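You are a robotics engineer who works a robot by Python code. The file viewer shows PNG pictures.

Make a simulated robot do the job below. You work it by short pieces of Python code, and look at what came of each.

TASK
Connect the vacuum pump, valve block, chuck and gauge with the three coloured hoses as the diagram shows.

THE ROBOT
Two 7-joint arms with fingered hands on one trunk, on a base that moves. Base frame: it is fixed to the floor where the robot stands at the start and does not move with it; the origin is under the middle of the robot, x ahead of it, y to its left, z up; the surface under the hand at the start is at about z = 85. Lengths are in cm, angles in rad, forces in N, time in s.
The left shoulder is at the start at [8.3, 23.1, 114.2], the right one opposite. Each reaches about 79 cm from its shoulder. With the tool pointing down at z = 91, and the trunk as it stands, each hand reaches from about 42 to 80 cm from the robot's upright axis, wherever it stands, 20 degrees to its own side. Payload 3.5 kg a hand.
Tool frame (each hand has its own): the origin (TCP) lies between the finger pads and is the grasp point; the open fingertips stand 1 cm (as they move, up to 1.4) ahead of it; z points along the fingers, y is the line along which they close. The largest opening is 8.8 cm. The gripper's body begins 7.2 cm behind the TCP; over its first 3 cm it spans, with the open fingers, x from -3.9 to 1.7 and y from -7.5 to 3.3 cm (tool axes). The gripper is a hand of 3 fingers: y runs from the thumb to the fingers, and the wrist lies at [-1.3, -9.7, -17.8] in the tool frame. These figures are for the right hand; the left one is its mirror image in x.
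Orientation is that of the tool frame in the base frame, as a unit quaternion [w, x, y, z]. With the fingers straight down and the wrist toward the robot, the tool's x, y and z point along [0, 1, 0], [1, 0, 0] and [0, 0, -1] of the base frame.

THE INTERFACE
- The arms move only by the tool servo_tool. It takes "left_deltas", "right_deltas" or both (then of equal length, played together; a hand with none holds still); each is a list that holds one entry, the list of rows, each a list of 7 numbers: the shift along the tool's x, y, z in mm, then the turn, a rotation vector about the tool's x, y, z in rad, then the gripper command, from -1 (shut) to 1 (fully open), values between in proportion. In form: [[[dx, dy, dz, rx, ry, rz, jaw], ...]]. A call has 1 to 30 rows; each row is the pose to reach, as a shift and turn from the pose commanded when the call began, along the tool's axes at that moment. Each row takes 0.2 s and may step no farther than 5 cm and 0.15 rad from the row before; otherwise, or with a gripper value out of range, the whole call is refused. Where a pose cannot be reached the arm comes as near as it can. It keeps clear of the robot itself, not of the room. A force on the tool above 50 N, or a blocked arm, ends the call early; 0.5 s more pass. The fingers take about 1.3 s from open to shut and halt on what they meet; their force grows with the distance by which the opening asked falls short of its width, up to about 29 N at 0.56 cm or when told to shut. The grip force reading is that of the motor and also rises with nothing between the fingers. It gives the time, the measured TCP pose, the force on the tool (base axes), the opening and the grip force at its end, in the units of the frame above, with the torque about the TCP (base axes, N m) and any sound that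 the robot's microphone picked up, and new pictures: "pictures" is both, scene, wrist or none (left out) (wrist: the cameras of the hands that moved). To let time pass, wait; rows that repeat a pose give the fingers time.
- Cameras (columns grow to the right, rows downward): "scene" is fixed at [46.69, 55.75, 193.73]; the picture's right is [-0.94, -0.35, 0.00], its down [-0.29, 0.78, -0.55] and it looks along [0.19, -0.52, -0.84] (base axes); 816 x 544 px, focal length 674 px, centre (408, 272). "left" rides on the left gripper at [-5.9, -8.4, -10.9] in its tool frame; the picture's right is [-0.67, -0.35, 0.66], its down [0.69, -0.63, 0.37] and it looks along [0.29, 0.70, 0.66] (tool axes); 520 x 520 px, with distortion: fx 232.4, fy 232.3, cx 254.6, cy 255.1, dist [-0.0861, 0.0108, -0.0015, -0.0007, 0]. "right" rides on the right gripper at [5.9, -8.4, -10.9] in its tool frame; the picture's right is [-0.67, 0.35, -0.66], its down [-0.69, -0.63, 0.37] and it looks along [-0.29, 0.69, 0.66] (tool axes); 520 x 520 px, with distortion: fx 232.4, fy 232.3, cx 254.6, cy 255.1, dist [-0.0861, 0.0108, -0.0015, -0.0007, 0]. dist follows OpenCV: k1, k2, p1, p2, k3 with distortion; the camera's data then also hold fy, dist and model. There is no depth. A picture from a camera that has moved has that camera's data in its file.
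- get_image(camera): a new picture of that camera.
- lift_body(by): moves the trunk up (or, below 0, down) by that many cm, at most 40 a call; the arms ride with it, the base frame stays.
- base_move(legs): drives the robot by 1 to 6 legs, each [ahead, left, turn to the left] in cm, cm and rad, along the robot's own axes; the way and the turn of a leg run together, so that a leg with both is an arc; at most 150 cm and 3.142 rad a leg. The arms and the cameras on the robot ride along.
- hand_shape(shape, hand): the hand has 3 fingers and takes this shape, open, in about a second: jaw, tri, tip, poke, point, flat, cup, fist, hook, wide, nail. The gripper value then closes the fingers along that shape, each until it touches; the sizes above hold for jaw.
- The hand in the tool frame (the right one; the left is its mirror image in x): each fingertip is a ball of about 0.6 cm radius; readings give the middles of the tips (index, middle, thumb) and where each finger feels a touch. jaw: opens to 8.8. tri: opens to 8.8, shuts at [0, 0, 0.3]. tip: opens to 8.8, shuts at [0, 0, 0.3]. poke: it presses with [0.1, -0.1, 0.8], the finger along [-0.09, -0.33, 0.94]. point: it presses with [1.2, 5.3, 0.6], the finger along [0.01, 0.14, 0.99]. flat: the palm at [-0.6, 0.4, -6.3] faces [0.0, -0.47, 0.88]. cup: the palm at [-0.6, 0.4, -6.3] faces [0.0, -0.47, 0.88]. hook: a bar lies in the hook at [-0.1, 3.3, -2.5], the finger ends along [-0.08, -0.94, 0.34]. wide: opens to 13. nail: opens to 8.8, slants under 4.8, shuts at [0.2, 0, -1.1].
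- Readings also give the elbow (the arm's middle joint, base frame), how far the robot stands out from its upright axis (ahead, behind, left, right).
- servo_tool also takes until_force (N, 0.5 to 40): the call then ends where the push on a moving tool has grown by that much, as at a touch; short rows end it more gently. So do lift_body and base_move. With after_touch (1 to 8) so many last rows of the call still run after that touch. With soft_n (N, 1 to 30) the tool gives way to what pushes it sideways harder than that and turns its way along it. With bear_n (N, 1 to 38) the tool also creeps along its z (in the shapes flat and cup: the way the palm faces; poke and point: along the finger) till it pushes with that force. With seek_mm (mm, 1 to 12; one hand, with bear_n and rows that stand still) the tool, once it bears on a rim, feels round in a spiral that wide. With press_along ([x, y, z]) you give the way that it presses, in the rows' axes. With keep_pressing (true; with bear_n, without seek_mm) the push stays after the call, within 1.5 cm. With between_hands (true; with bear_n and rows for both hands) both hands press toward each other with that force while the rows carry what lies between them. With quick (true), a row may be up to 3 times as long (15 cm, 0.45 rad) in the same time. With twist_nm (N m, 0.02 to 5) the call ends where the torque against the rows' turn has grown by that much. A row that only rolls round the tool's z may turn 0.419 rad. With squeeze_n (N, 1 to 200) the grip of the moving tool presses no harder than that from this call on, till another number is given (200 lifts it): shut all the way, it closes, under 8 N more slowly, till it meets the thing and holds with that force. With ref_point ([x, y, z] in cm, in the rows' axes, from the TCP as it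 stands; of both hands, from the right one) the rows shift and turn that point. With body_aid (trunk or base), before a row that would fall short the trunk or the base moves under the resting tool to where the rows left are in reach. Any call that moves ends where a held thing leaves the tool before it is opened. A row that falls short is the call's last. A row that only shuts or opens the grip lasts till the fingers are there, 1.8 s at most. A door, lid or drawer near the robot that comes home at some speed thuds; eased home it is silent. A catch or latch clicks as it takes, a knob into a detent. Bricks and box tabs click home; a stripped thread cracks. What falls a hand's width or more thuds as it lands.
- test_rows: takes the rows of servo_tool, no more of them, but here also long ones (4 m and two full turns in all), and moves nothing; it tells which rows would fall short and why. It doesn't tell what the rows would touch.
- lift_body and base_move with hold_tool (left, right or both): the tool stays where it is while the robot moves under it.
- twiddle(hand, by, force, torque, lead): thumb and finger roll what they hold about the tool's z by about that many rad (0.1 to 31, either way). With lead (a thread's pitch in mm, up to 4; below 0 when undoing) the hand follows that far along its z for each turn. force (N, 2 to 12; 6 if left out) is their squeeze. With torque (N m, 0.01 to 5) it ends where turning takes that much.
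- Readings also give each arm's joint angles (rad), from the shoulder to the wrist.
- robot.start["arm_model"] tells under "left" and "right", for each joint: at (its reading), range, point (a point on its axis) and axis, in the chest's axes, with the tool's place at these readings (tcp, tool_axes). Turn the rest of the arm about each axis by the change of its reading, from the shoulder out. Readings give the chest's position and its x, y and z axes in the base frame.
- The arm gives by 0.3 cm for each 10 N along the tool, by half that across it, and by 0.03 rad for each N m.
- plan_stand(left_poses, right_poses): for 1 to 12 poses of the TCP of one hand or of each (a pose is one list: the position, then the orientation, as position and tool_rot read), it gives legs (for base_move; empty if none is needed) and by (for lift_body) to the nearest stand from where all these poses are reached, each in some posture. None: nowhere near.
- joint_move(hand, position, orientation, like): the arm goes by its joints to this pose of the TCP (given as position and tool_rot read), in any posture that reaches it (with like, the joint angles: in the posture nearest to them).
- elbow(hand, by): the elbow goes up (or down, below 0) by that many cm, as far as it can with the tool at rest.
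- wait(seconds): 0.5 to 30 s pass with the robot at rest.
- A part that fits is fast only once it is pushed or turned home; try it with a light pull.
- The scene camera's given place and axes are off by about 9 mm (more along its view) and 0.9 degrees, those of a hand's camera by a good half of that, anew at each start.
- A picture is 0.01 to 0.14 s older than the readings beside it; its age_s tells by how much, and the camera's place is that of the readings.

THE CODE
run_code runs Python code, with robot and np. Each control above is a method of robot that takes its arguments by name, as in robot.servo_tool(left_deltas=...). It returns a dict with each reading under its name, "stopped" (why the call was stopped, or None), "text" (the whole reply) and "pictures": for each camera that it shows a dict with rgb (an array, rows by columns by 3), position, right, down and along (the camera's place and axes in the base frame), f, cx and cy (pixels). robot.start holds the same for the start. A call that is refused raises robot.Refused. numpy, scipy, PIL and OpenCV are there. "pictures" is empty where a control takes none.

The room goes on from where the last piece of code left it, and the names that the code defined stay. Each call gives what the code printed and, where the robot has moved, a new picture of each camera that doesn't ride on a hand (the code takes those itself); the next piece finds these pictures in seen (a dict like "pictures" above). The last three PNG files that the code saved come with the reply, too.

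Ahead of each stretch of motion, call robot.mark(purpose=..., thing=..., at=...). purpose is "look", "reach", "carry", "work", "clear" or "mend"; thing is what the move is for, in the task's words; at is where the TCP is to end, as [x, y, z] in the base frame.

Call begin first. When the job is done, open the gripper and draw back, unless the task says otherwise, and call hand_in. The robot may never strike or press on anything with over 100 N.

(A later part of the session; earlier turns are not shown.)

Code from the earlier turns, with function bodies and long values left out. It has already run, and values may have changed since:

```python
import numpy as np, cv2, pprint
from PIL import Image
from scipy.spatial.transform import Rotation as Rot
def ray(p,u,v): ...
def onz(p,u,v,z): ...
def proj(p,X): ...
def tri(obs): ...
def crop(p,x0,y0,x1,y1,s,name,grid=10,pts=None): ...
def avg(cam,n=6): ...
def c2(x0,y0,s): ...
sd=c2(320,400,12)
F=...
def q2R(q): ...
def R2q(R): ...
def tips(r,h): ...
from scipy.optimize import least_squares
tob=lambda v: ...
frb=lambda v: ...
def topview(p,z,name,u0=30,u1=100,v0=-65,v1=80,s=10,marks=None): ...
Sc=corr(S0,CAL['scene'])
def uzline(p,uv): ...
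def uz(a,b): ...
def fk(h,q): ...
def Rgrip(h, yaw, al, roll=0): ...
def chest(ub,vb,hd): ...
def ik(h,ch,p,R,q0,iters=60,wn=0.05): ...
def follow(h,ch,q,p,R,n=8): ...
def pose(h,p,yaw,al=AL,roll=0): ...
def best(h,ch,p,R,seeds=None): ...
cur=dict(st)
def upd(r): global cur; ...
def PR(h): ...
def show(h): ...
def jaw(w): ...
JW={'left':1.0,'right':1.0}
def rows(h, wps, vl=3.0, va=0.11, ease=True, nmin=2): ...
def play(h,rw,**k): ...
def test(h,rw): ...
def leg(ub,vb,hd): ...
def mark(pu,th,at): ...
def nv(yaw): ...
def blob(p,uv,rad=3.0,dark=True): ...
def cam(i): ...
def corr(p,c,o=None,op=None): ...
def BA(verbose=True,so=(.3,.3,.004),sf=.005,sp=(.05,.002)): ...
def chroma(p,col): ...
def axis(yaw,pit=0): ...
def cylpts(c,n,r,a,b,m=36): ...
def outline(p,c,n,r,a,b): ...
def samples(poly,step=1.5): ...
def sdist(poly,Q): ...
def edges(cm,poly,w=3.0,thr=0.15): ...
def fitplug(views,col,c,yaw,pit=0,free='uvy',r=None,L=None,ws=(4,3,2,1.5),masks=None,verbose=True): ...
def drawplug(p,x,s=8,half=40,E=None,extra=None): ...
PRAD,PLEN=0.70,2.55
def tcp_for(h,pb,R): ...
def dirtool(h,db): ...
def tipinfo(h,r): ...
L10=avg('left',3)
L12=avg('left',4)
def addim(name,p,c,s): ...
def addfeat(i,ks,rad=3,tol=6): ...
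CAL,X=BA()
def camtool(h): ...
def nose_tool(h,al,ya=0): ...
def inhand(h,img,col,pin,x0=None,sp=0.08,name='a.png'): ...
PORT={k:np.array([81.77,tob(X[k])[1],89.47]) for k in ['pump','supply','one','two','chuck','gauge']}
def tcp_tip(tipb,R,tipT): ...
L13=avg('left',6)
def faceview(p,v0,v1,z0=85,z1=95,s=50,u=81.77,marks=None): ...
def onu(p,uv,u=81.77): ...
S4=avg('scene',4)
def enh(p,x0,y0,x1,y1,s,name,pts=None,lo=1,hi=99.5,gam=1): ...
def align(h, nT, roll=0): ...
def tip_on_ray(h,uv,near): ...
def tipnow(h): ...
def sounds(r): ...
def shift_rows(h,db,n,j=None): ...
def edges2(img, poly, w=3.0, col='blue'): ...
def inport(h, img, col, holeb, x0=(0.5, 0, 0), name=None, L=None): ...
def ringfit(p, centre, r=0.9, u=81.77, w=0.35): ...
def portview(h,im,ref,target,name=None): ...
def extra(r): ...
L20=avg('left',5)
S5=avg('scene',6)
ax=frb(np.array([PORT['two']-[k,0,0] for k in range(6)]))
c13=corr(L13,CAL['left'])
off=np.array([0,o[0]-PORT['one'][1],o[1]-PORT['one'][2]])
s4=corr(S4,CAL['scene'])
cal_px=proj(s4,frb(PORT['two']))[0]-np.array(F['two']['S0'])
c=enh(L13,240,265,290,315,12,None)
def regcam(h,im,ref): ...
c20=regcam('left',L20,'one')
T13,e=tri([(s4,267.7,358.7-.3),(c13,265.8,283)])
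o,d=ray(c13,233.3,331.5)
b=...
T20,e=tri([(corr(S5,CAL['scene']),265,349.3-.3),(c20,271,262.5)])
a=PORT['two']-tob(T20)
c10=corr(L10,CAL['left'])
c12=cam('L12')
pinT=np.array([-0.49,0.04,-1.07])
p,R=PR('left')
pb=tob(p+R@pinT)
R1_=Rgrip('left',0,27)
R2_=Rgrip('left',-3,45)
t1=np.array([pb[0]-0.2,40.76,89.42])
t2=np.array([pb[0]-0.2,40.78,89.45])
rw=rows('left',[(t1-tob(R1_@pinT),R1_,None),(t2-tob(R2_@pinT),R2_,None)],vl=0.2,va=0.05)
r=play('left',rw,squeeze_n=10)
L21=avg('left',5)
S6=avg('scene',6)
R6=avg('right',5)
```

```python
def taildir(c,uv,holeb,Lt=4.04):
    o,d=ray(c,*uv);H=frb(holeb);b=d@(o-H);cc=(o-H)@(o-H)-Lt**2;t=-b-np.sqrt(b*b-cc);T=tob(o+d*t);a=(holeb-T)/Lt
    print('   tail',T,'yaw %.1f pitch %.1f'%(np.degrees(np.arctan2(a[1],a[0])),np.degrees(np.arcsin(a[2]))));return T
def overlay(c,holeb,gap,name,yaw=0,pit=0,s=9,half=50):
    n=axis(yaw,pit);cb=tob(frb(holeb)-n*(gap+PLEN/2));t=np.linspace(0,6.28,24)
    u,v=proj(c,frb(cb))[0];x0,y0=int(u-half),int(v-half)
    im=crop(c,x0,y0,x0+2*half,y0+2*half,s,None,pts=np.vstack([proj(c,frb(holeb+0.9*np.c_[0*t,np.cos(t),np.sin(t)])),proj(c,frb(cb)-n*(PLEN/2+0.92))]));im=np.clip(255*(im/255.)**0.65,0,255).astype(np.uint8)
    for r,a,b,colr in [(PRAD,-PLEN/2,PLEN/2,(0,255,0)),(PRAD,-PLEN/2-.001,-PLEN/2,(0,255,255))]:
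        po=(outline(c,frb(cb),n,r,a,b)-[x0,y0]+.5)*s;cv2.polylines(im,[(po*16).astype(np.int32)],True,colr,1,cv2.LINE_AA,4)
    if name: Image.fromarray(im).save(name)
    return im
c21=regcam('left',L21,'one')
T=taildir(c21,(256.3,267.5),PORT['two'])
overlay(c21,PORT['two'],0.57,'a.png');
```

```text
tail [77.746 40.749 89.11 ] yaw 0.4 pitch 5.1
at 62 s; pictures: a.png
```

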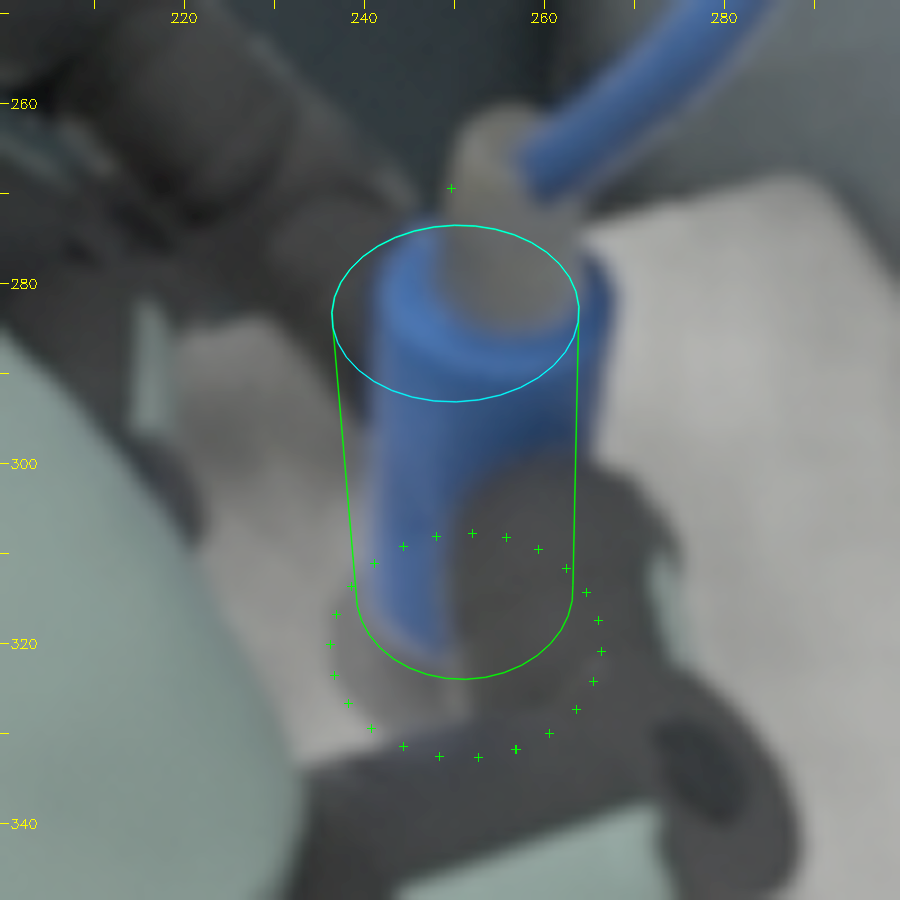

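```python
mark('work','blue hose',[81.4,40.85,89.1])
r=play('left',shift_rows('left',[0,0.0,0.19],4),squeeze_n=200)
r=play('left',shift_rows('left',[0,0.0,0.0],6),bear_n=18,press_along=dirtool('left',[1,0,0]));tipinfo('left',r);extra(r)
L22=avg('left',4);c22=regcam('left',L22,'one')
overlay(c22,PORT['two'],0.57,'a.png');
```

```text
left t 63.2 stop None | tcp [80.849 40.833 89.06 ] F [-1.733 -5.997 -1.6  ] open 0.72 grip 29.4
   q [1.283, 1.114, -1.25, 1.628, 1.74, -0.445, -1.11] elbow [ 47.8  68.9 109.2] stand [18.  24.7] 0.2 chest z 112.07
left t 64.7 stop None | tcp [81.186 40.685 89.05 ] F [-16.235  -7.209  -3.3  ] open 0.78 grip 29.5
   q [1.279, 1.094, -1.236, 1.595, 1.784, -0.464, -1.154] elbow [ 48.4  68.6 109. ] stand [17.9 24.7] 0.2 chest z 112.04
   tips [[-0.19, 1.04, -1.01], [0.81, -0.2, -5.0], [-1.29, -0.86, -1.25]] touch [[-0.29, 0.8, -0.71], None, [-0.91, -0.43, -0.95]] 
   bench [[80.28, 39.69, 89.63], [79.44, 41.65, 89.02]]
    {'left_mean force': [-12.74, -2.02, -2.04], 'right_mean force': [-0.04, -0.23, 0.1], "left joints allow a turn about the tool's z of": [4.538, -0.175]}
at 65 s; pictures: scene, a.png
```

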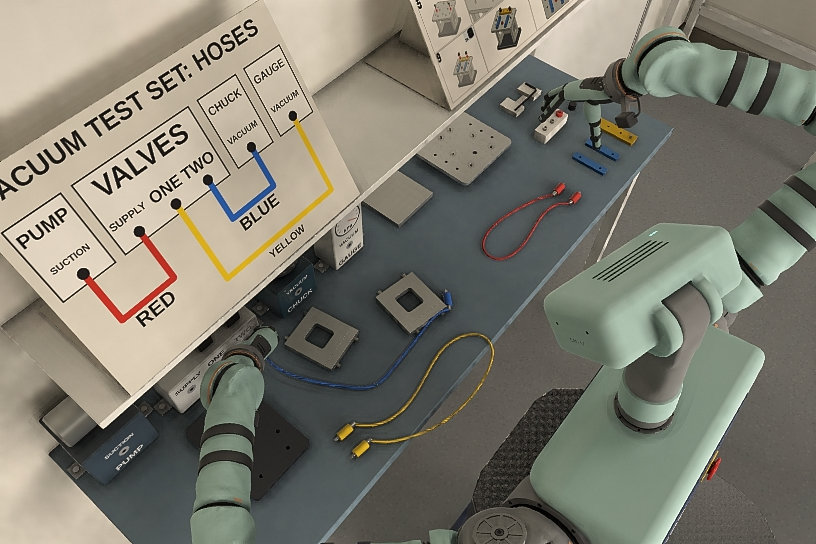

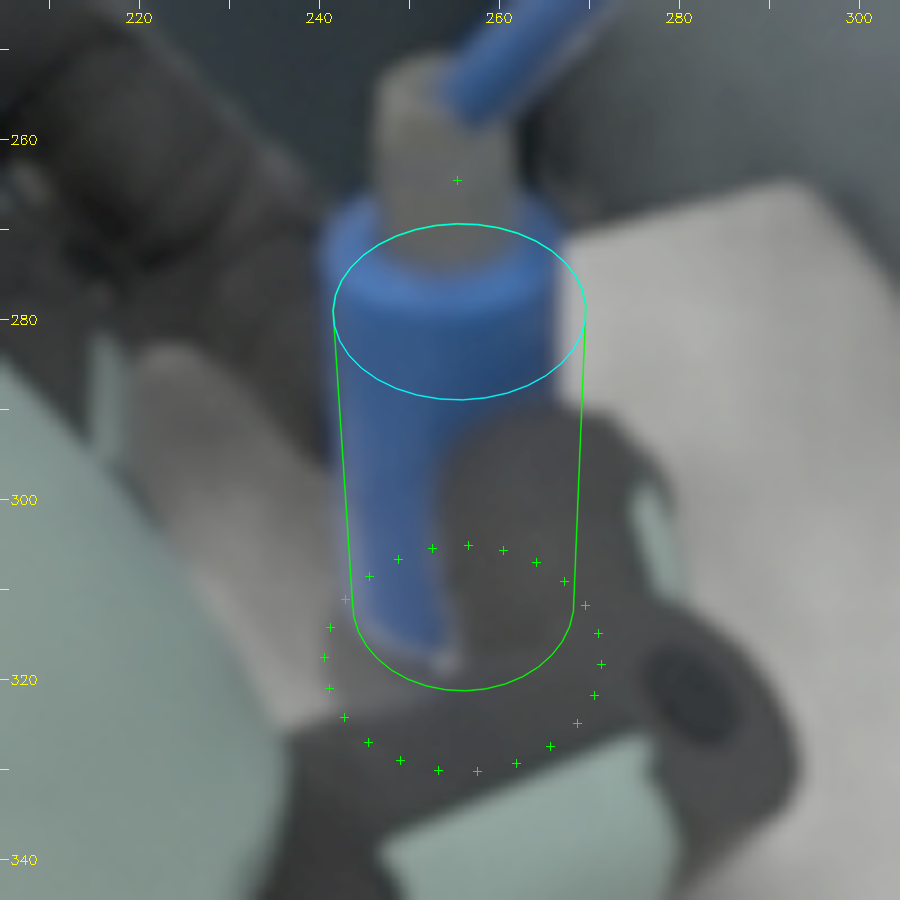

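```python
mark('mend','blue hose',[79.5,40.8,89.1])
d=np.array(dirtool('left',[-1,0,0]))*10
r=play('left',[[*map(float,d*s),0,0,0,-1] for s in (0.3,0.6,0.8,1.0,1.0,1.0)],squeeze_n=14);tipinfo('left',r);extra(r);print(tob(r['left_mean force']))
L23=avg('left',3);c23=regcam('left',L23,'one');a=overlay(c23,PORT['two'],0.57,None,s=6)
r=play('left',[[*map(float,d*s),0,0,0,-1] for s in (0.15,0.3,0.45,0.6,0.6,0.6)],until_force=6);tipinfo('left',r);extra(r)
L24=avg('left',3);c24=regcam('left',L24,'one');b=overlay(c24,PORT['two'],0.57,None,s=6)
Image.fromarray(np.hstack([a,b])).save('a.png')
```

```text
left t 66.4 stop None | tcp [80.704 40.857 89.06 ] F [-0.05  -3.827 -0.3  ] open 0.78 grip 14.3
   q [1.279, 1.117, -1.25, 1.637, 1.726, -0.443, -1.096] elbow [ 47.7  69.3 109.2] stand [18.  24.7] 0.2 chest z 111.96
   tips [[-0.19, 1.04, -1.01], [0.81, -0.2, -5.0], [-0.84, -1.05, -1.1]] touch [[-0.12, 0.62, -0.77], None, [-0.73, -0.56, -0.99]] 
   bench [[79.8, 39.86, 89.63], [79.39, 41.97, 89.24]]
    {'left_mean force': [0.07, -2.66, -0.36], 'right_mean force': [0.15, 0.28, -0.01], "left joints allow a turn about the tool's z of": [4.538, -0.175]}
[ 0.937 -2.491 -0.36 ]
left t 68.6 stop None | tcp [80.321 40.894 89.13 ] F [-0.316 -0.004 -0.3  ] open 0.84 grip 6.4
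   q [1.279, 1.133, -1.257, 1.667, 1.686, -0.433, -1.052] elbow [ 47.9  69.2 109.2] stand [17.9 24.7] 0.2 chest z 112.01
   tips [[-0.15, 0.97, -0.98], [0.81, -0.2, -5.0], [-0.65, -1.02, -1.15]] touch [[-0.2, 0.71, -0.84], None, [-0.53, -0.71, -1.13]] 
   bench [[79.47, 39.96, 89.71], [79.1, 41.97, 89.48]]
    {'left_mean force': [0.23, 0.0, -0.09], 'right_mean force': [-0.1, -0.11, 0.15], "left joints allow a turn about the tool's z of": [4.712, -0.175]}
at 69 s; pictures: scene, a.png
```

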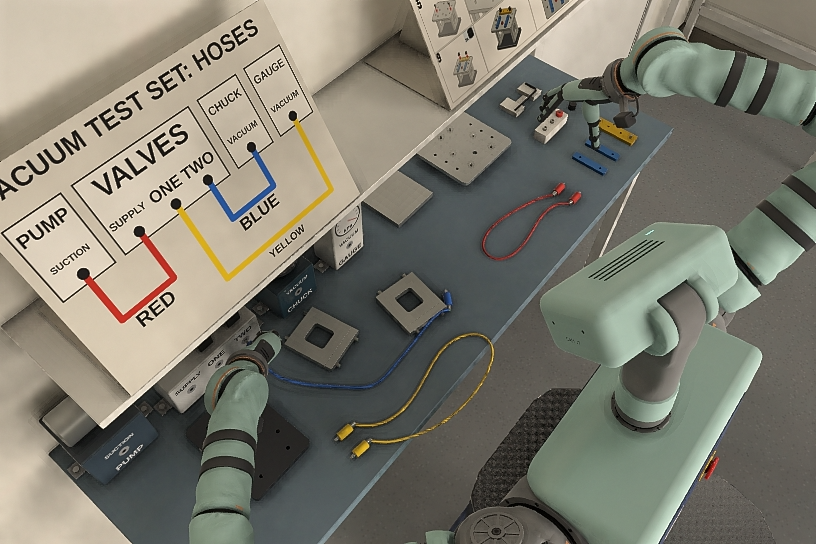

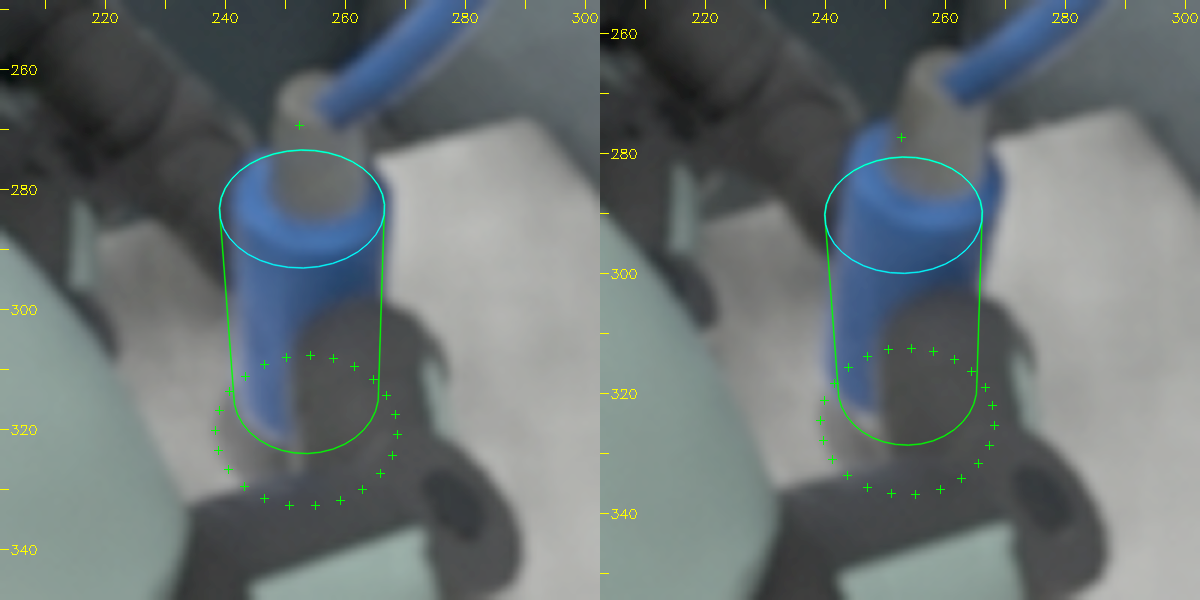

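```python
def inhand2(h,img,col,pin,tail=None,al0=45,ya0=0,name='a.png',sp=0.08,nose=None):
    q=camtool(h);q['rgb']=img['rgb'];cm=chroma(q,col)
    x=np.r_[pin+0.1*nose_tool(h,al0),al0,ya0]
    po=lambda x:outline(q,x[:3],nose_tool(h,x[3],x[4]),PRAD-0.02,-PLEN/2,PLEN/2)
    tc=proj(q,np.array(cur[h+'_fingertips'][2]))[0]
    for w in (6,5,4,3,2,1.5):
        E=edges(cm,po(x),w,0.12)
        tailc=proj(q,x[:3]-nose_tool(h,x[3],x[4])*(PLEN/2+0.6))[0]
        E=E[~((np.abs(E[:,0]-tc[0])<14.5)&(E[:,1]>tc[1]-16))&(np.linalg.norm(E-tailc,axis=1)>10)]
        def res(x):
            n=nose_tool(h,x[3],x[4]);d=pin-x[:3];d=d-n*(d@n);e=sdist(po(x),E)/0.5
            r=np.r_[e/np.sqrt(1+(e/2)**2)*0.5,d/sp,(x[3]-al0)/15,(x[4]-ya0)/15]
            if tail is not None: r=np.r_[r,(proj(q,x[:3]-n*(PLEN/2+0.92))[0]-tail)/0.7]
            if nose is not None: r=np.r_[r,(proj(q,x[:3]+n*(PLEN/2+0.87))[0]-nose)/0.7]
            return r
        x=least_squares(res,x,x_scale=[.1,.1,.1,3,3]).x
    n=nose_tool(h,x[3],x[4]);tip=x[:3]+n*(PLEN/2+0.87)
    print('centre',x[:3],'tilt %.1f yaw %.1f'%(x[3],x[4]),'pinch behind centre %.2f'%((x[:3]-pin)@n),'nose tip',tip,'n',len(E),'med',np.median(np.abs(sdist(po(x),E))).round(2))
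    u,v=proj(q,x[:3])[0];x0_,y0_=int(u-45),int(v-50);s=9
    im=crop(q,x0_,y0_,x0_+90,y0_+90,s,None,pts=proj(q,np.vstack([cur[h+'_fingertips'],x[:3]-n*(PLEN/2+0.92)])));im=np.clip(255*(im/255.)**0.65,0,255).astype(np.uint8)
    for r,a,b,colr in [(PRAD,-PLEN/2,PLEN/2,(0,255,0)),(0.28,PLEN/2,PLEN/2+0.87,(255,0,255)),(PRAD,-PLEN/2-.01,-PLEN/2,(0,255,255))]:
        p_=(outline(q,x[:3],n,r,a,b)-[x0_,y0_]+.5)*s;cv2.polylines(im,[(p_*16).astype(np.int32)],True,colr,1,cv2.LINE_AA,4)
    for e in (E-[x0_,y0_]+.5)*s: cv2.circle(im,(int(e[0]),int(e[1])),2,(255,128,0),-1)
    if name: Image.fromarray(im).save(name)
    return x,tip,n
xh,tipT,nT=inhand2('left',L24,'blue',np.array([-0.39,-0.02,-1.03]),tail=(259.3,267.8),al0=40,ya0=-10)
p,R=PR('left');print(tipnow('left'),tob(R@nT),ringfit(corr(L24,CAL['left']),PORT['one']))
```

```text
centre [-0.515 -0.039 -0.958] tilt 38.2 yaw -3.5 pinch behind centre -0.05 nose tip [ 1.167 -0.172  0.367] n 44 med 0.22
[81.409 41.013 89.701] [0.992 0.015 0.123] [46.76  89.481  0.91 ]
at 69 s; pictures: a.png
```

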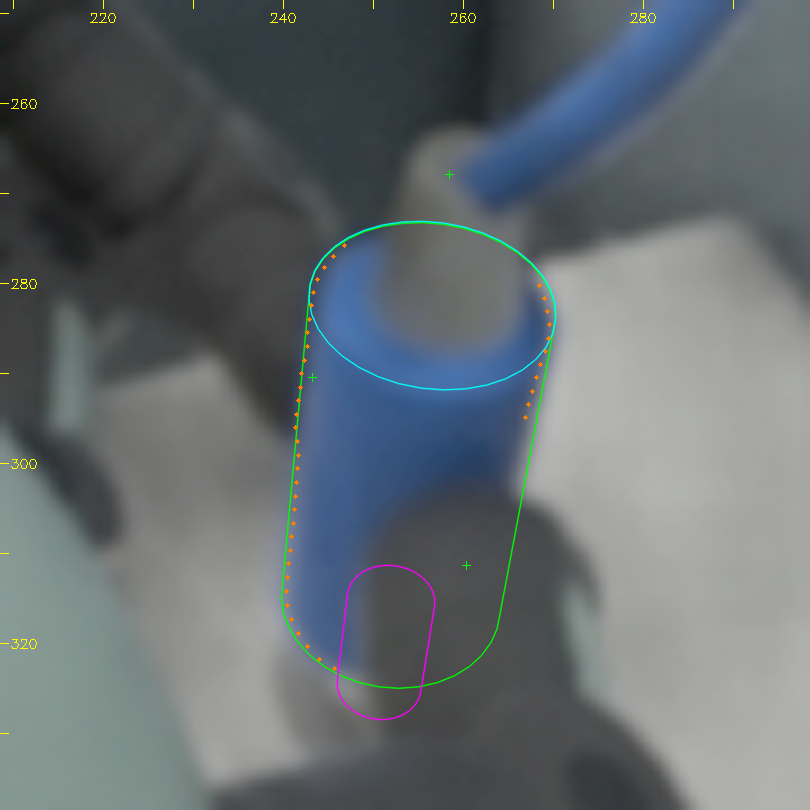

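```python
nT=nose_tool('left',38.2,-5)
Ri=align('left',nT);hole=PORT['two']+[0,-0.02,0.0]
mark('work','blue hose',tcp_tip(hole+[0.85,0,0],Ri,tipT))
rw=rows('left',[(tcp_tip(hole-[0.35,0,0],Ri,tipT),Ri,None),(tcp_tip(hole-[0.1,0,0],Ri,tipT),Ri,None),(tcp_tip(hole+[1.1,0,0],Ri,tipT),Ri,None)],vl=0.2,va=0.04,ease=False)
r=play('left',rw,until_force=5);tipinfo('left',r);extra(r);print('tip',tipnow('left'))
L25=avg('left',4);c25=regcam('left',L25,'one');overlay(c25,PORT['two'],0.57,'a.png');
```

```text
left t 71.0 stop stopped in row 9 (left hand): the force on the tool changed by as much as was asked; the commanded pose now lies on the row's line, as far along as the tool got | tcp [80.835 40.722 88.97 ] F [-0.985  0.4   -0.3  ] open 0.82 grip 14.1
   q [1.292, 1.072, -1.197, 1.536, 1.998, -0.642, -1.215] elbow [ 48.9  68.1 109. ] stand [18.  24.7] 0.2 chest z 112.01
   tips [[-0.31, 1.05, -0.97], [0.81, -0.2, -5.0], [-0.69, -1.08, -1.16]] touch [[-0.21, 0.76, -0.83], None, [-0.48, -0.68, -0.68]] 
   bench [[79.9, 39.76, 89.54], [79.68, 41.92, 89.45]]
    {"left joints allow a turn about the tool's z of": [4.538, -0.349], 'stopped in row 9 (left hand)': "the force on the tool changed by as much as was asked; the commanded pose now lies on the row's line, as far along as the tool got"}
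tip [81.988 40.79  89.406]
at 71 s; pictures: scene, a.png
```

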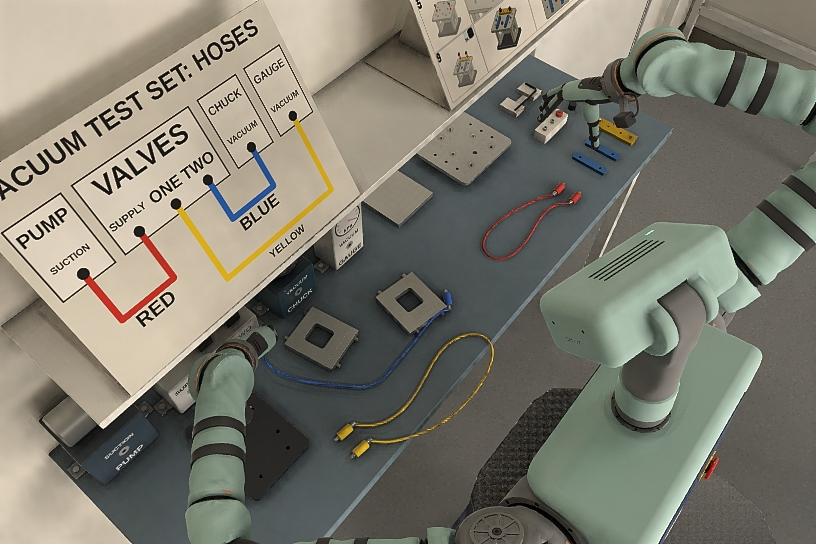

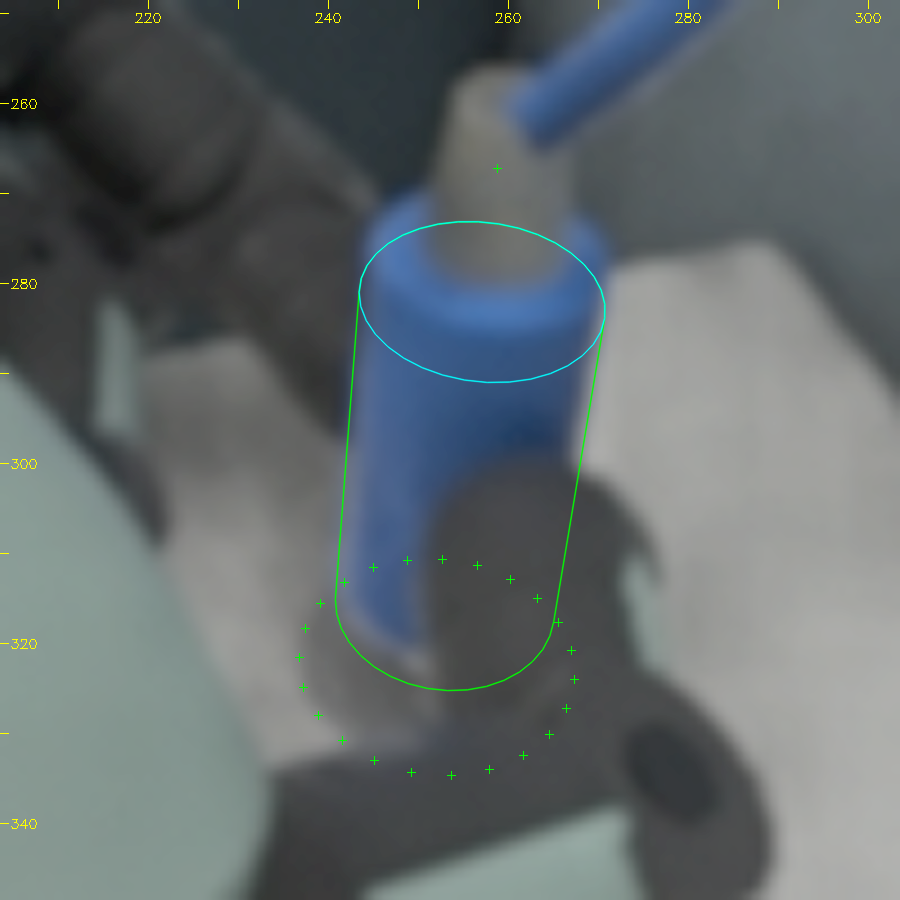

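```python
def about(h,centre_b,rv_b,shift_b=(0,0,0),n=4,hold=3,j=None):
    # rows that turn the tool about a bench point by a bench rotation vector (deg) and shift it
    p,R=PR(h);C=frb(centre_b);out=[]
    for s in list(np.linspace(0,1,n+1)[1:])+[1]*hold:
        Q=Rot.from_rotvec(frb(np.radians(rv_b))*s).as_matrix();pn=C+Q@(p-C)+frb(shift_b)*s
        out.append([*map(float,R.T@(pn-p)*10),*map(float,Rot.from_matrix(R.T@Q@R).as_rotvec()),JW[h] if j is None else j])
    return out
r=play('left',about('left',PORT['two'],[0,0,-5],[0,0.08,0.02],n=4,hold=3),bear_n=14,squeeze_n=20,press_along=dirtool('left',[1,0,0]));tipinfo('left',r);extra(r);print('tip',tipnow('left'),tob(cur['left_ft_torque']))
L26=avg('left',4);c26=regcam('left',L26,'one');overlay(c26,PORT['two'],0.57,'a.png');
```

```text
left t 72.5 stop None | tcp [81.323 40.595 89.07 ] F [-10.525  -3.221  -0.5  ] open 0.82 grip 19.7
   q [1.258, 1.025, -1.119, 1.438, 2.157, -0.778, -1.395] elbow [ 49.4  67.4 107.7] stand [17.9 24.7] 0.2 chest z 112.06
   tips [[-0.22, 0.99, -1.09], [0.81, -0.2, -5.0], [-1.04, -0.97, -1.22]] touch [[-0.22, 0.74, -0.84], None, [-0.82, -0.51, -0.71]] 
   bench [[80.31, 39.77, 89.79], [79.96, 41.83, 89.39]]
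    {'left_mean force': [-9.75, 0.9, 0.01], 'right_mean force': [-0.03, 0.06, 0.25], "left joints allow a turn about the tool's z of": [4.363, -0.524]}
tip [82.482 40.557 89.498] [0.063 0.001 0.01 ]
at 73 s; pictures: scene, a.png
```

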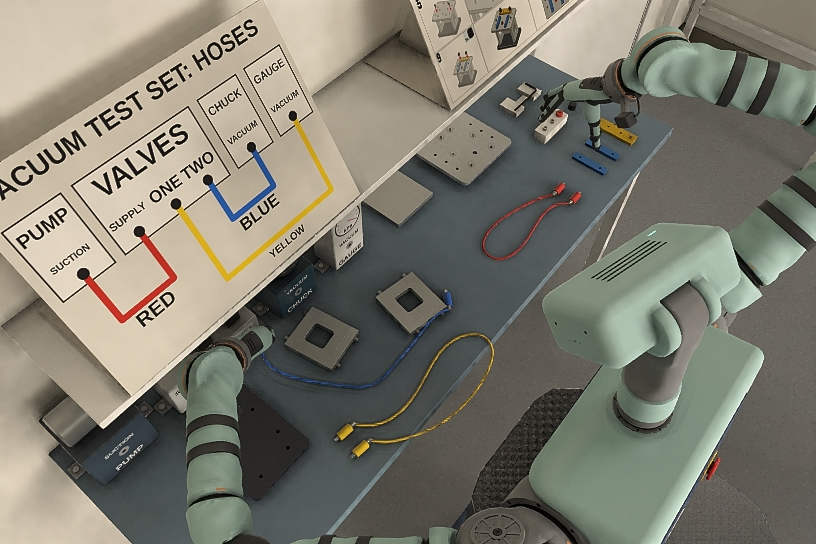

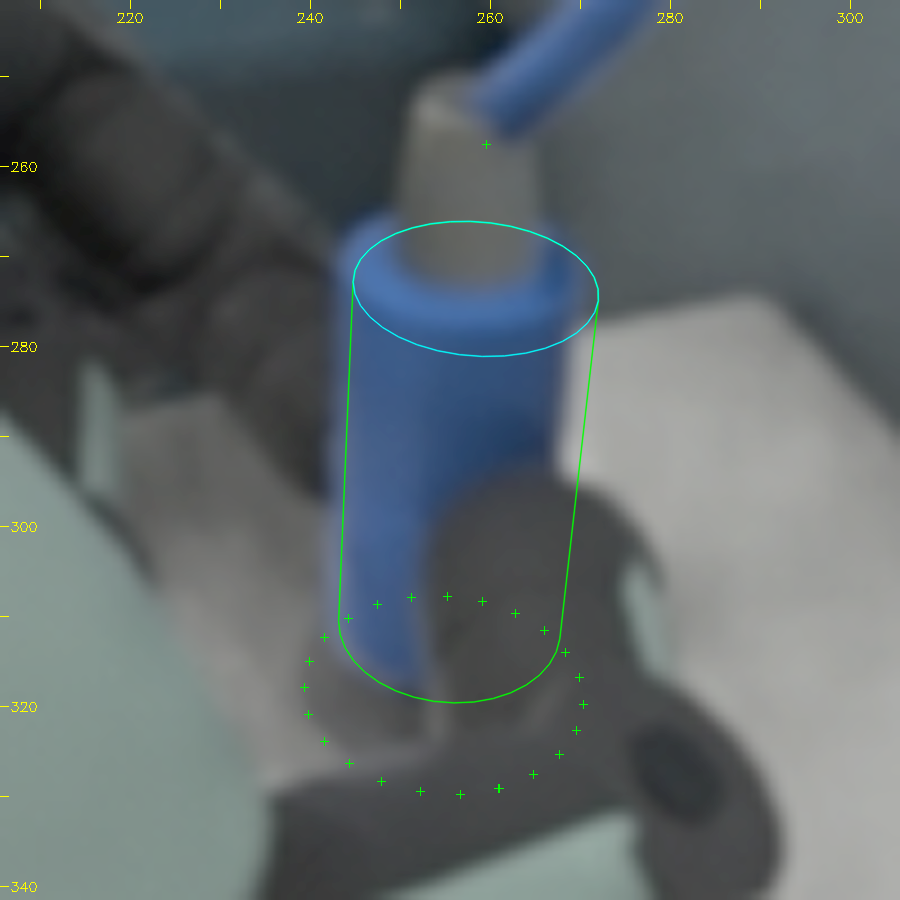

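```python
S7=avg('scene',6);R7=avg('right',6)
s7=corr(S7,CAL['scene']);r7=corr(R7,CAL['right'])
a=topview(s7,85.9,None,54,70,0,16,40);b=topview(r7,85.9,None,54,70,0,16,40)
Image.fromarray(np.hstack([a,b])).save('a.png')
topview(s7,85.7,'b.png',44,90,-32,60,14);
```

```text
at 73 s; pictures: a.png, b.png
```

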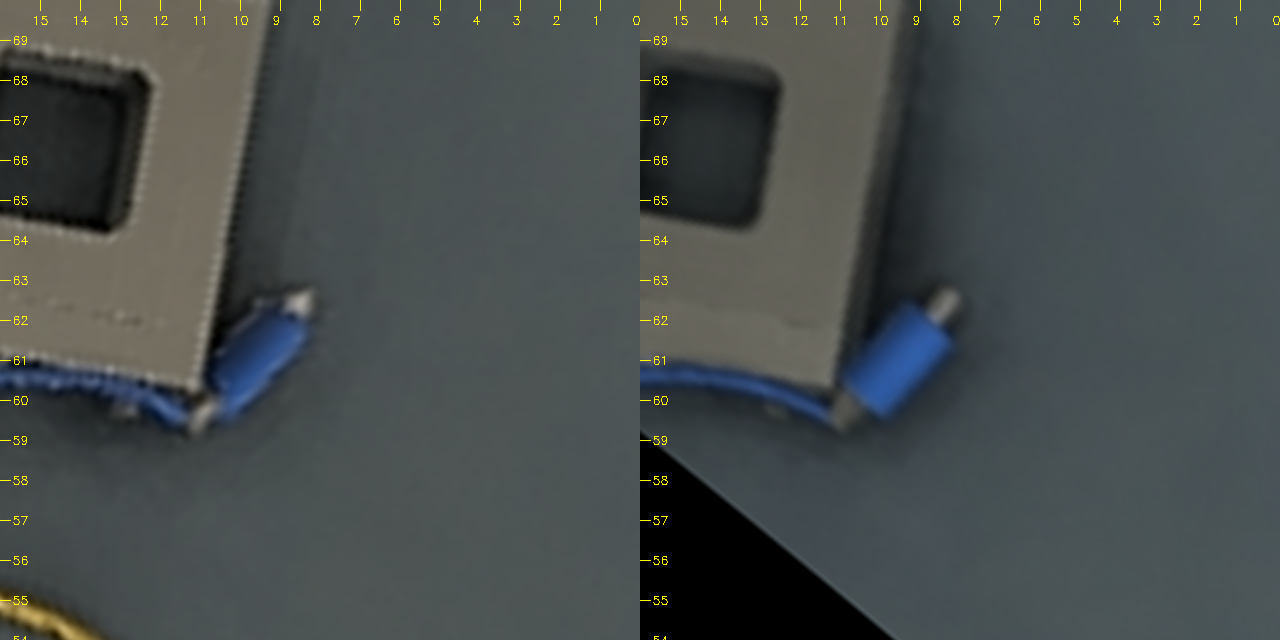

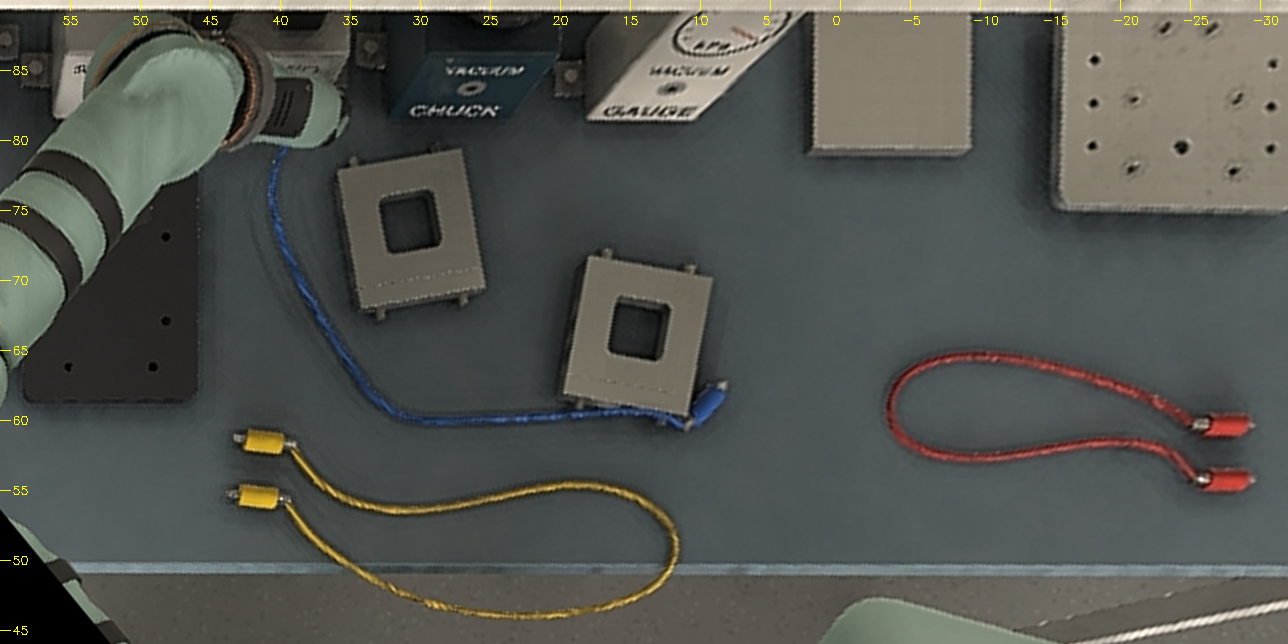

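```python
rw=about('left',PORT['two'],[35,0,0],[0,0.03,-0.03],n=10,hold=2);test('left',rw)
r=play('left',rw,bear_n=16,squeeze_n=24,press_along=dirtool('left',[1,0,0]));tipinfo('left',r);extra(r);print('tip',tipnow('left'),tob(cur['left_ft_torque']))
L27=avg('left',4);c27=regcam('left',L27,'one');overlay(c27,PORT['two'],0.57,'a.png');
S8=avg('scene',5);crop(corr(S8,CAL['scene']),225,315,285,375,15,'b.png',pts=proj(corr(S8,CAL['scene']),ax));
```

```text
12 rows: every row is in reach
left fingertips at the last pose, as now bent (base frame): [[89.4, 11.4, 89.1], [87.8, 11.0, 93.0], [89.7, 13.4, 90.0]]
left t 75.2 stop None | tcp [81.772 40.888 88.9  ] F [-13.753  -3.069  -0.3  ] open 0.79 grip 23.8
   q [1.6, 0.888, -1.464, 1.433, 1.754, -1.119, -0.855] elbow [ 53.6  61.3 113.9] stand [17.9 24.7] 0.2 chest z 112.01
   tips [[-0.22, 0.99, -1.09], [0.81, -0.2, -5.0], [-1.19, -0.79, -1.34]] touch [[-0.31, 0.73, -0.89], None, [-1.01, -0.55, -1.18]] 
   bench [[80.76, 39.8, 89.03], [80.18, 41.6, 89.79]]
    {'left_mean force': [-14.4, 2.9, -1.06], 'right_mean force': [-0.24, -0.06, -0.16], "left joints allow a turn about the tool's z of": [3.665, -3.84]}
tip [82.931 40.613 89.229] [-0.076  0.005 -0.1  ]
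at 75 s; pictures: scene, a.png, b.png
```

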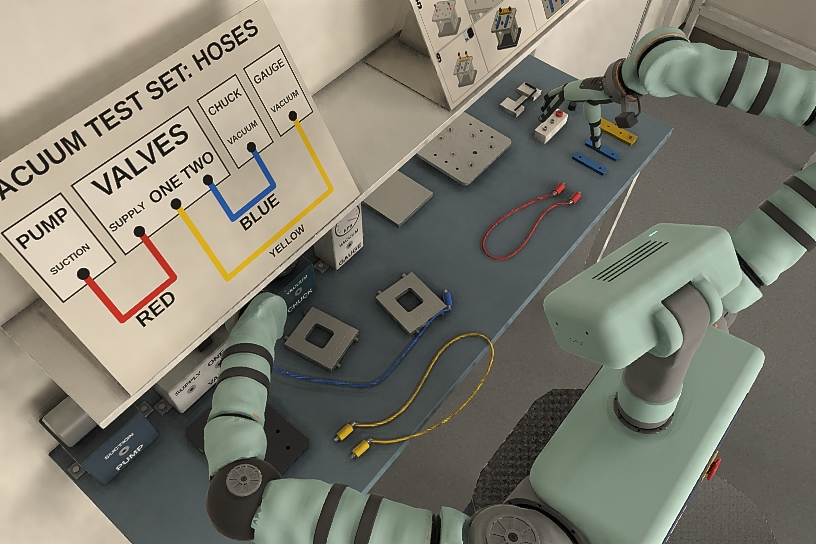

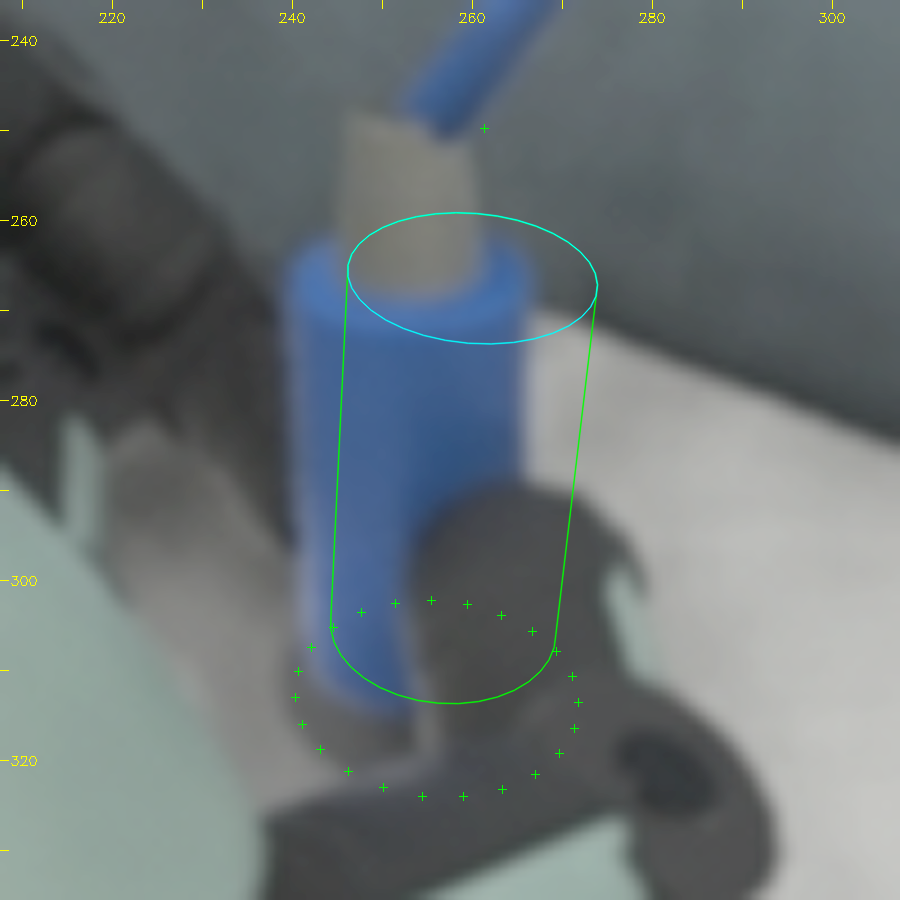

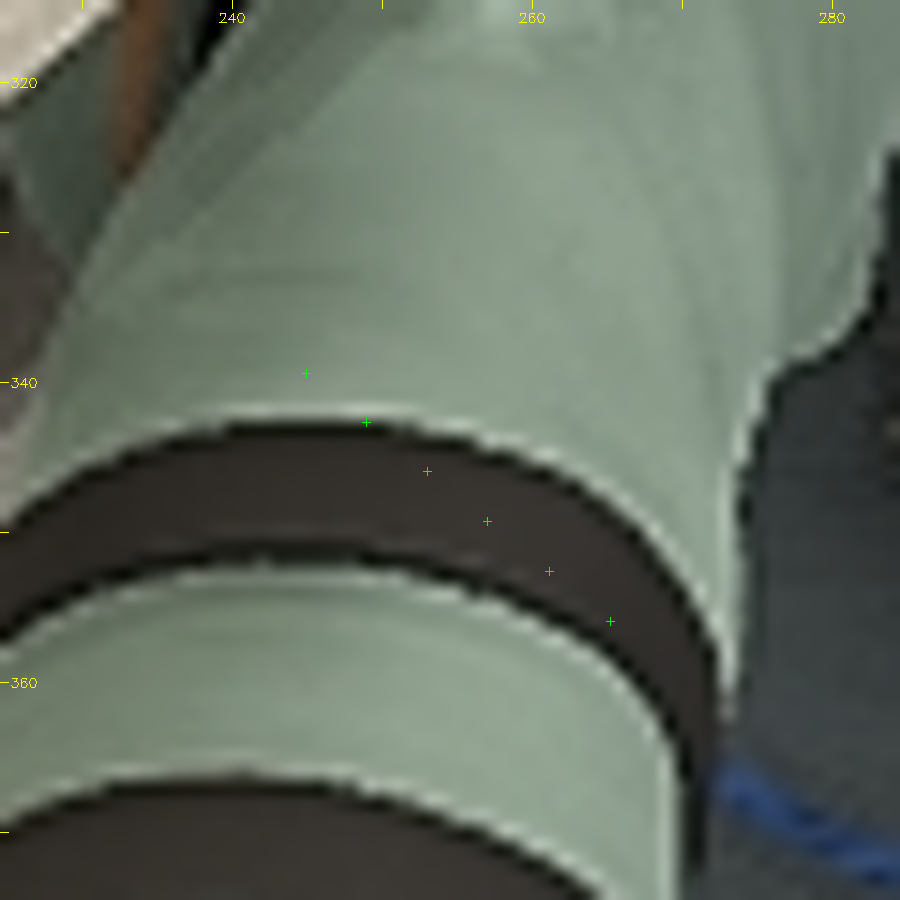

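```python
cr=tob(c27['right']);cr[0]=0;cr/=np.linalg.norm(cr);print(cr)
sh=Rot.from_euler('x',-35,degrees=True).apply(cr*0.12)
rw=about('left',PORT['two'],[-35,0,0],sh,n=10,hold=2)
r=play('left',rw,bear_n=18,press_along=dirtool('left',[1,0,0]));tipinfo('left',r);extra(r);print('tip',tipnow('left'),tob(cur['left_ft_torque']))
L28=avg('left',4);c28=regcam('left',L28,'one');overlay(c28,PORT['two'],0.0,'a.png');
```

```text
[ 0.     0.838 -0.546]
left t 77.8 stop None | tcp [81.951 40.739 88.98 ] F [-16.904  -4.054   0.2  ] open 0.8 grip 23.8
   q [1.244, 0.995, -1.082, 1.396, 2.14, -0.81, -1.395] elbow [ 49.4  66.5 107.2] stand [17.9 24.6] 0.2 chest z 111.98
   tips [[-0.22, 0.99, -1.09], [0.81, -0.2, -5.0], [-1.09, -0.67, -1.31]] touch [[-0.02, 0.69, -0.82], None, [-0.92, -0.45, -1.12]] 
   bench [[80.94, 39.91, 89.69], [80.43, 41.7, 89.34]]
    {'left_mean force': [-17.65, 2.3, 0.19], 'right_mean force': [-0.44, -0.38, -0.42], "left joints allow a turn about the tool's z of": [4.363, -0.524], 'heard': 'snap'}
tip [83.106 40.7   89.417] [ 0.008 -0.114 -0.08 ]
at 78 s; pictures: scene, a.png
```

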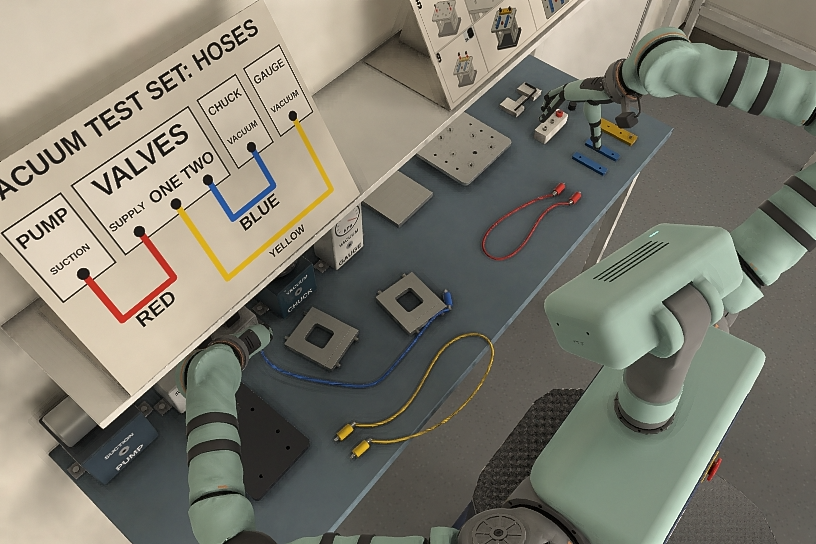

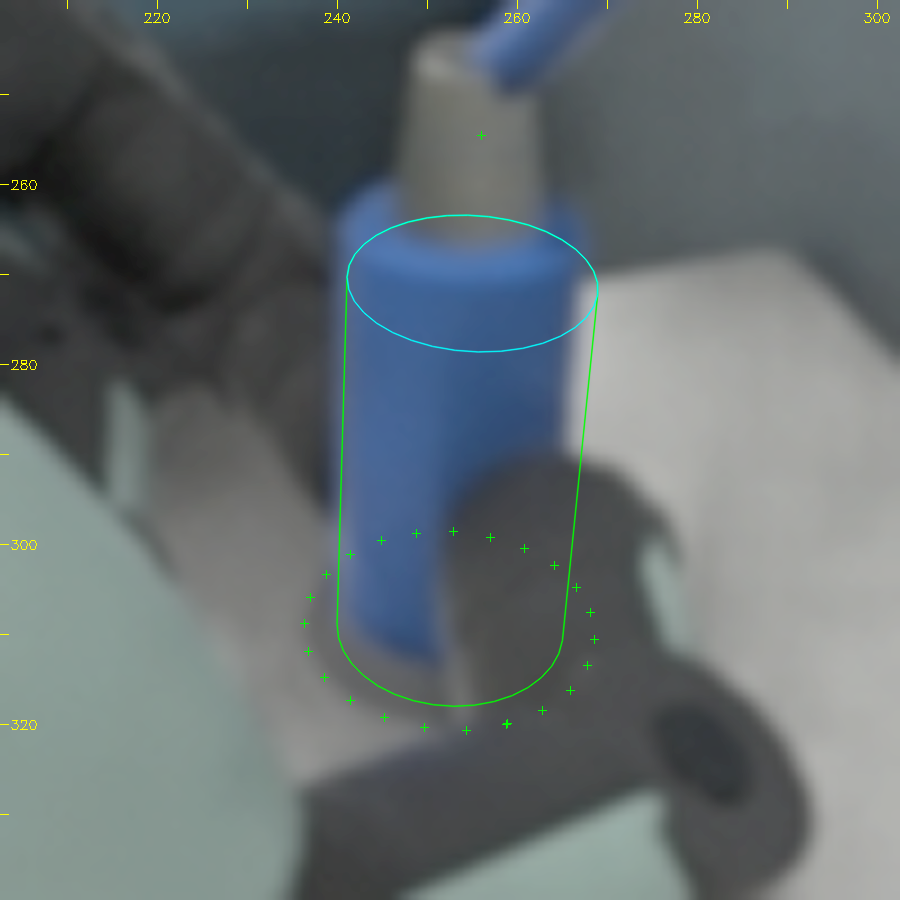

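```python
d=np.array(dirtool('left',[-1,0,0]))*10
r=play('left',[[*map(float,d*s),0,0,0,-1] for s in (0.4,0.8,1.1,1.3,1.3,1.3)]);tipinfo('left',r);print(tob(r['left_mean force']),r.get('heard'))
L29=avg('left',3);c29=regcam('left',L29,'one');overlay(c29,PORT['two'],0.0,'a.png');
```

```text
left t 79.1 stop None | tcp [81.567 40.87  88.79 ] F [ 6.092 -1.7    0.4  ] open 0.6 grip 24.3
   q [1.236, 1.026, -1.086, 1.456, 2.108, -0.782, -1.36] elbow [ 48.9  67.3 107.4] stand [18.  24.7] 0.2 chest z 112.03
   tips [[-0.21, 1.06, -0.98], [0.81, -0.2, -5.0], [-0.66, -0.92, -1.13]] touch [[-0.3, 0.83, -0.83], None, [-0.72, -0.51, -0.89]] 
   bench [[80.62, 39.96, 89.43], [80.52, 41.99, 89.27]]
[ 6.948 -1.943 -0.04 ] None
at 79 s; pictures: scene, a.png
```

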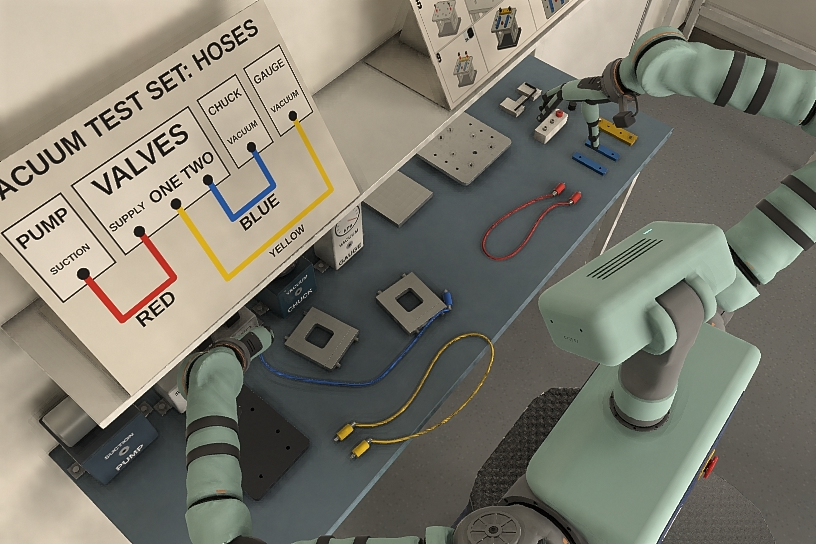

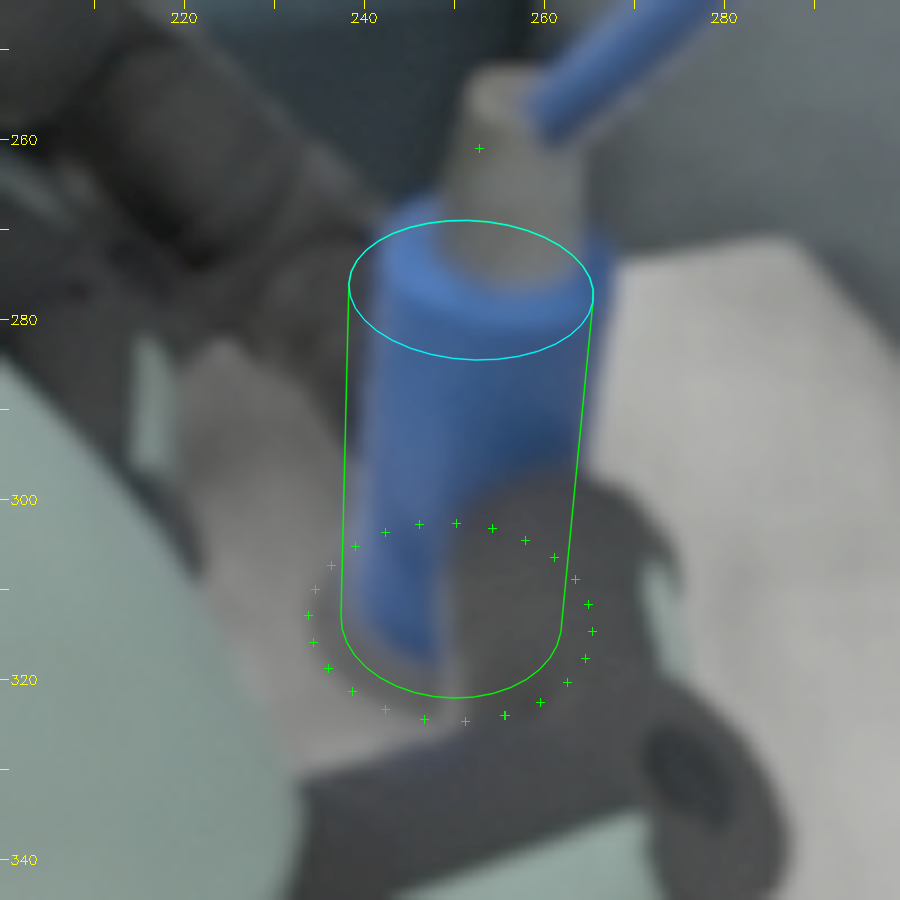

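```python
mark('clear','blue hose',[66,47,97])
p0=tob(PR('left')[0])
r=play('left',[[*map(float,-d*0.3),0,0,0,jaw(2.6)]]*3)
rw=rows('left',[(p0+[-0.7,0.1,2.4],None,None),([74,44,94],Rgrip('left',-3,36),None),([66,47,97],Rgrip('left',5,35),jaw(2.0))],vl=2.2)
r=play('left',rw);print(r.get('heard'))
L30=avg('left',4);S9=avg('scene',5)
crop(L30,0,0,520,520,2,'a.png',grid=20)
crop(corr(S9,CAL['scene']),225,315,285,375,15,'b.png',pts=proj(corr(S9,CAL['scene']),ax));
Rr=Rgrip('right',-88,30)
rw=rows('right',[([58,0,101],Rgrip('right',-90,20),None),([62,7.5,91],Rr,None)]);test('right',rw)
```

```text
left t 80.2 stop None | tcp [81.541 40.914 88.82 ] F [-1.508 -0.84  -0.2  ] open 2.53 grip 0.0
   q [1.236, 1.021, -1.084, 1.447, 2.114, -0.787, -1.365] elbow [ 49.1  67.3 107.4] stand [17.9 24.7] 0.2 chest z 112.03
left t 82.9 stop None | tcp [66.083 46.864 97.16 ] F [ 0.153  0.476 -0.3  ] open 1.94 grip 0.1
   q [1.274, 1.653, -1.136, 2.239, 1.73, -0.613, -0.581] elbow [ 36.4  76.4 117.9] stand [17.9 24.7] 0.2 chest z 111.92
None
13 rows: right hand would fall short: row 10, 11, 12, 13 (row 10: joint 1, 2 at its end (1 is at the shoulder); short by 1.3 cm and 0.017 rad; another posture of the arm reaches the last pose; with body_aid the robot looks for a place from which the rows are in reach)
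right fingertips at the last pose, as now bent (base frame): [[65.7, -14.3, 90.7], [65.5, -15.5, 91.3], [56.2, -11.8, 91.0]]
at 83 s; pictures: scene, a.png, b.png
```

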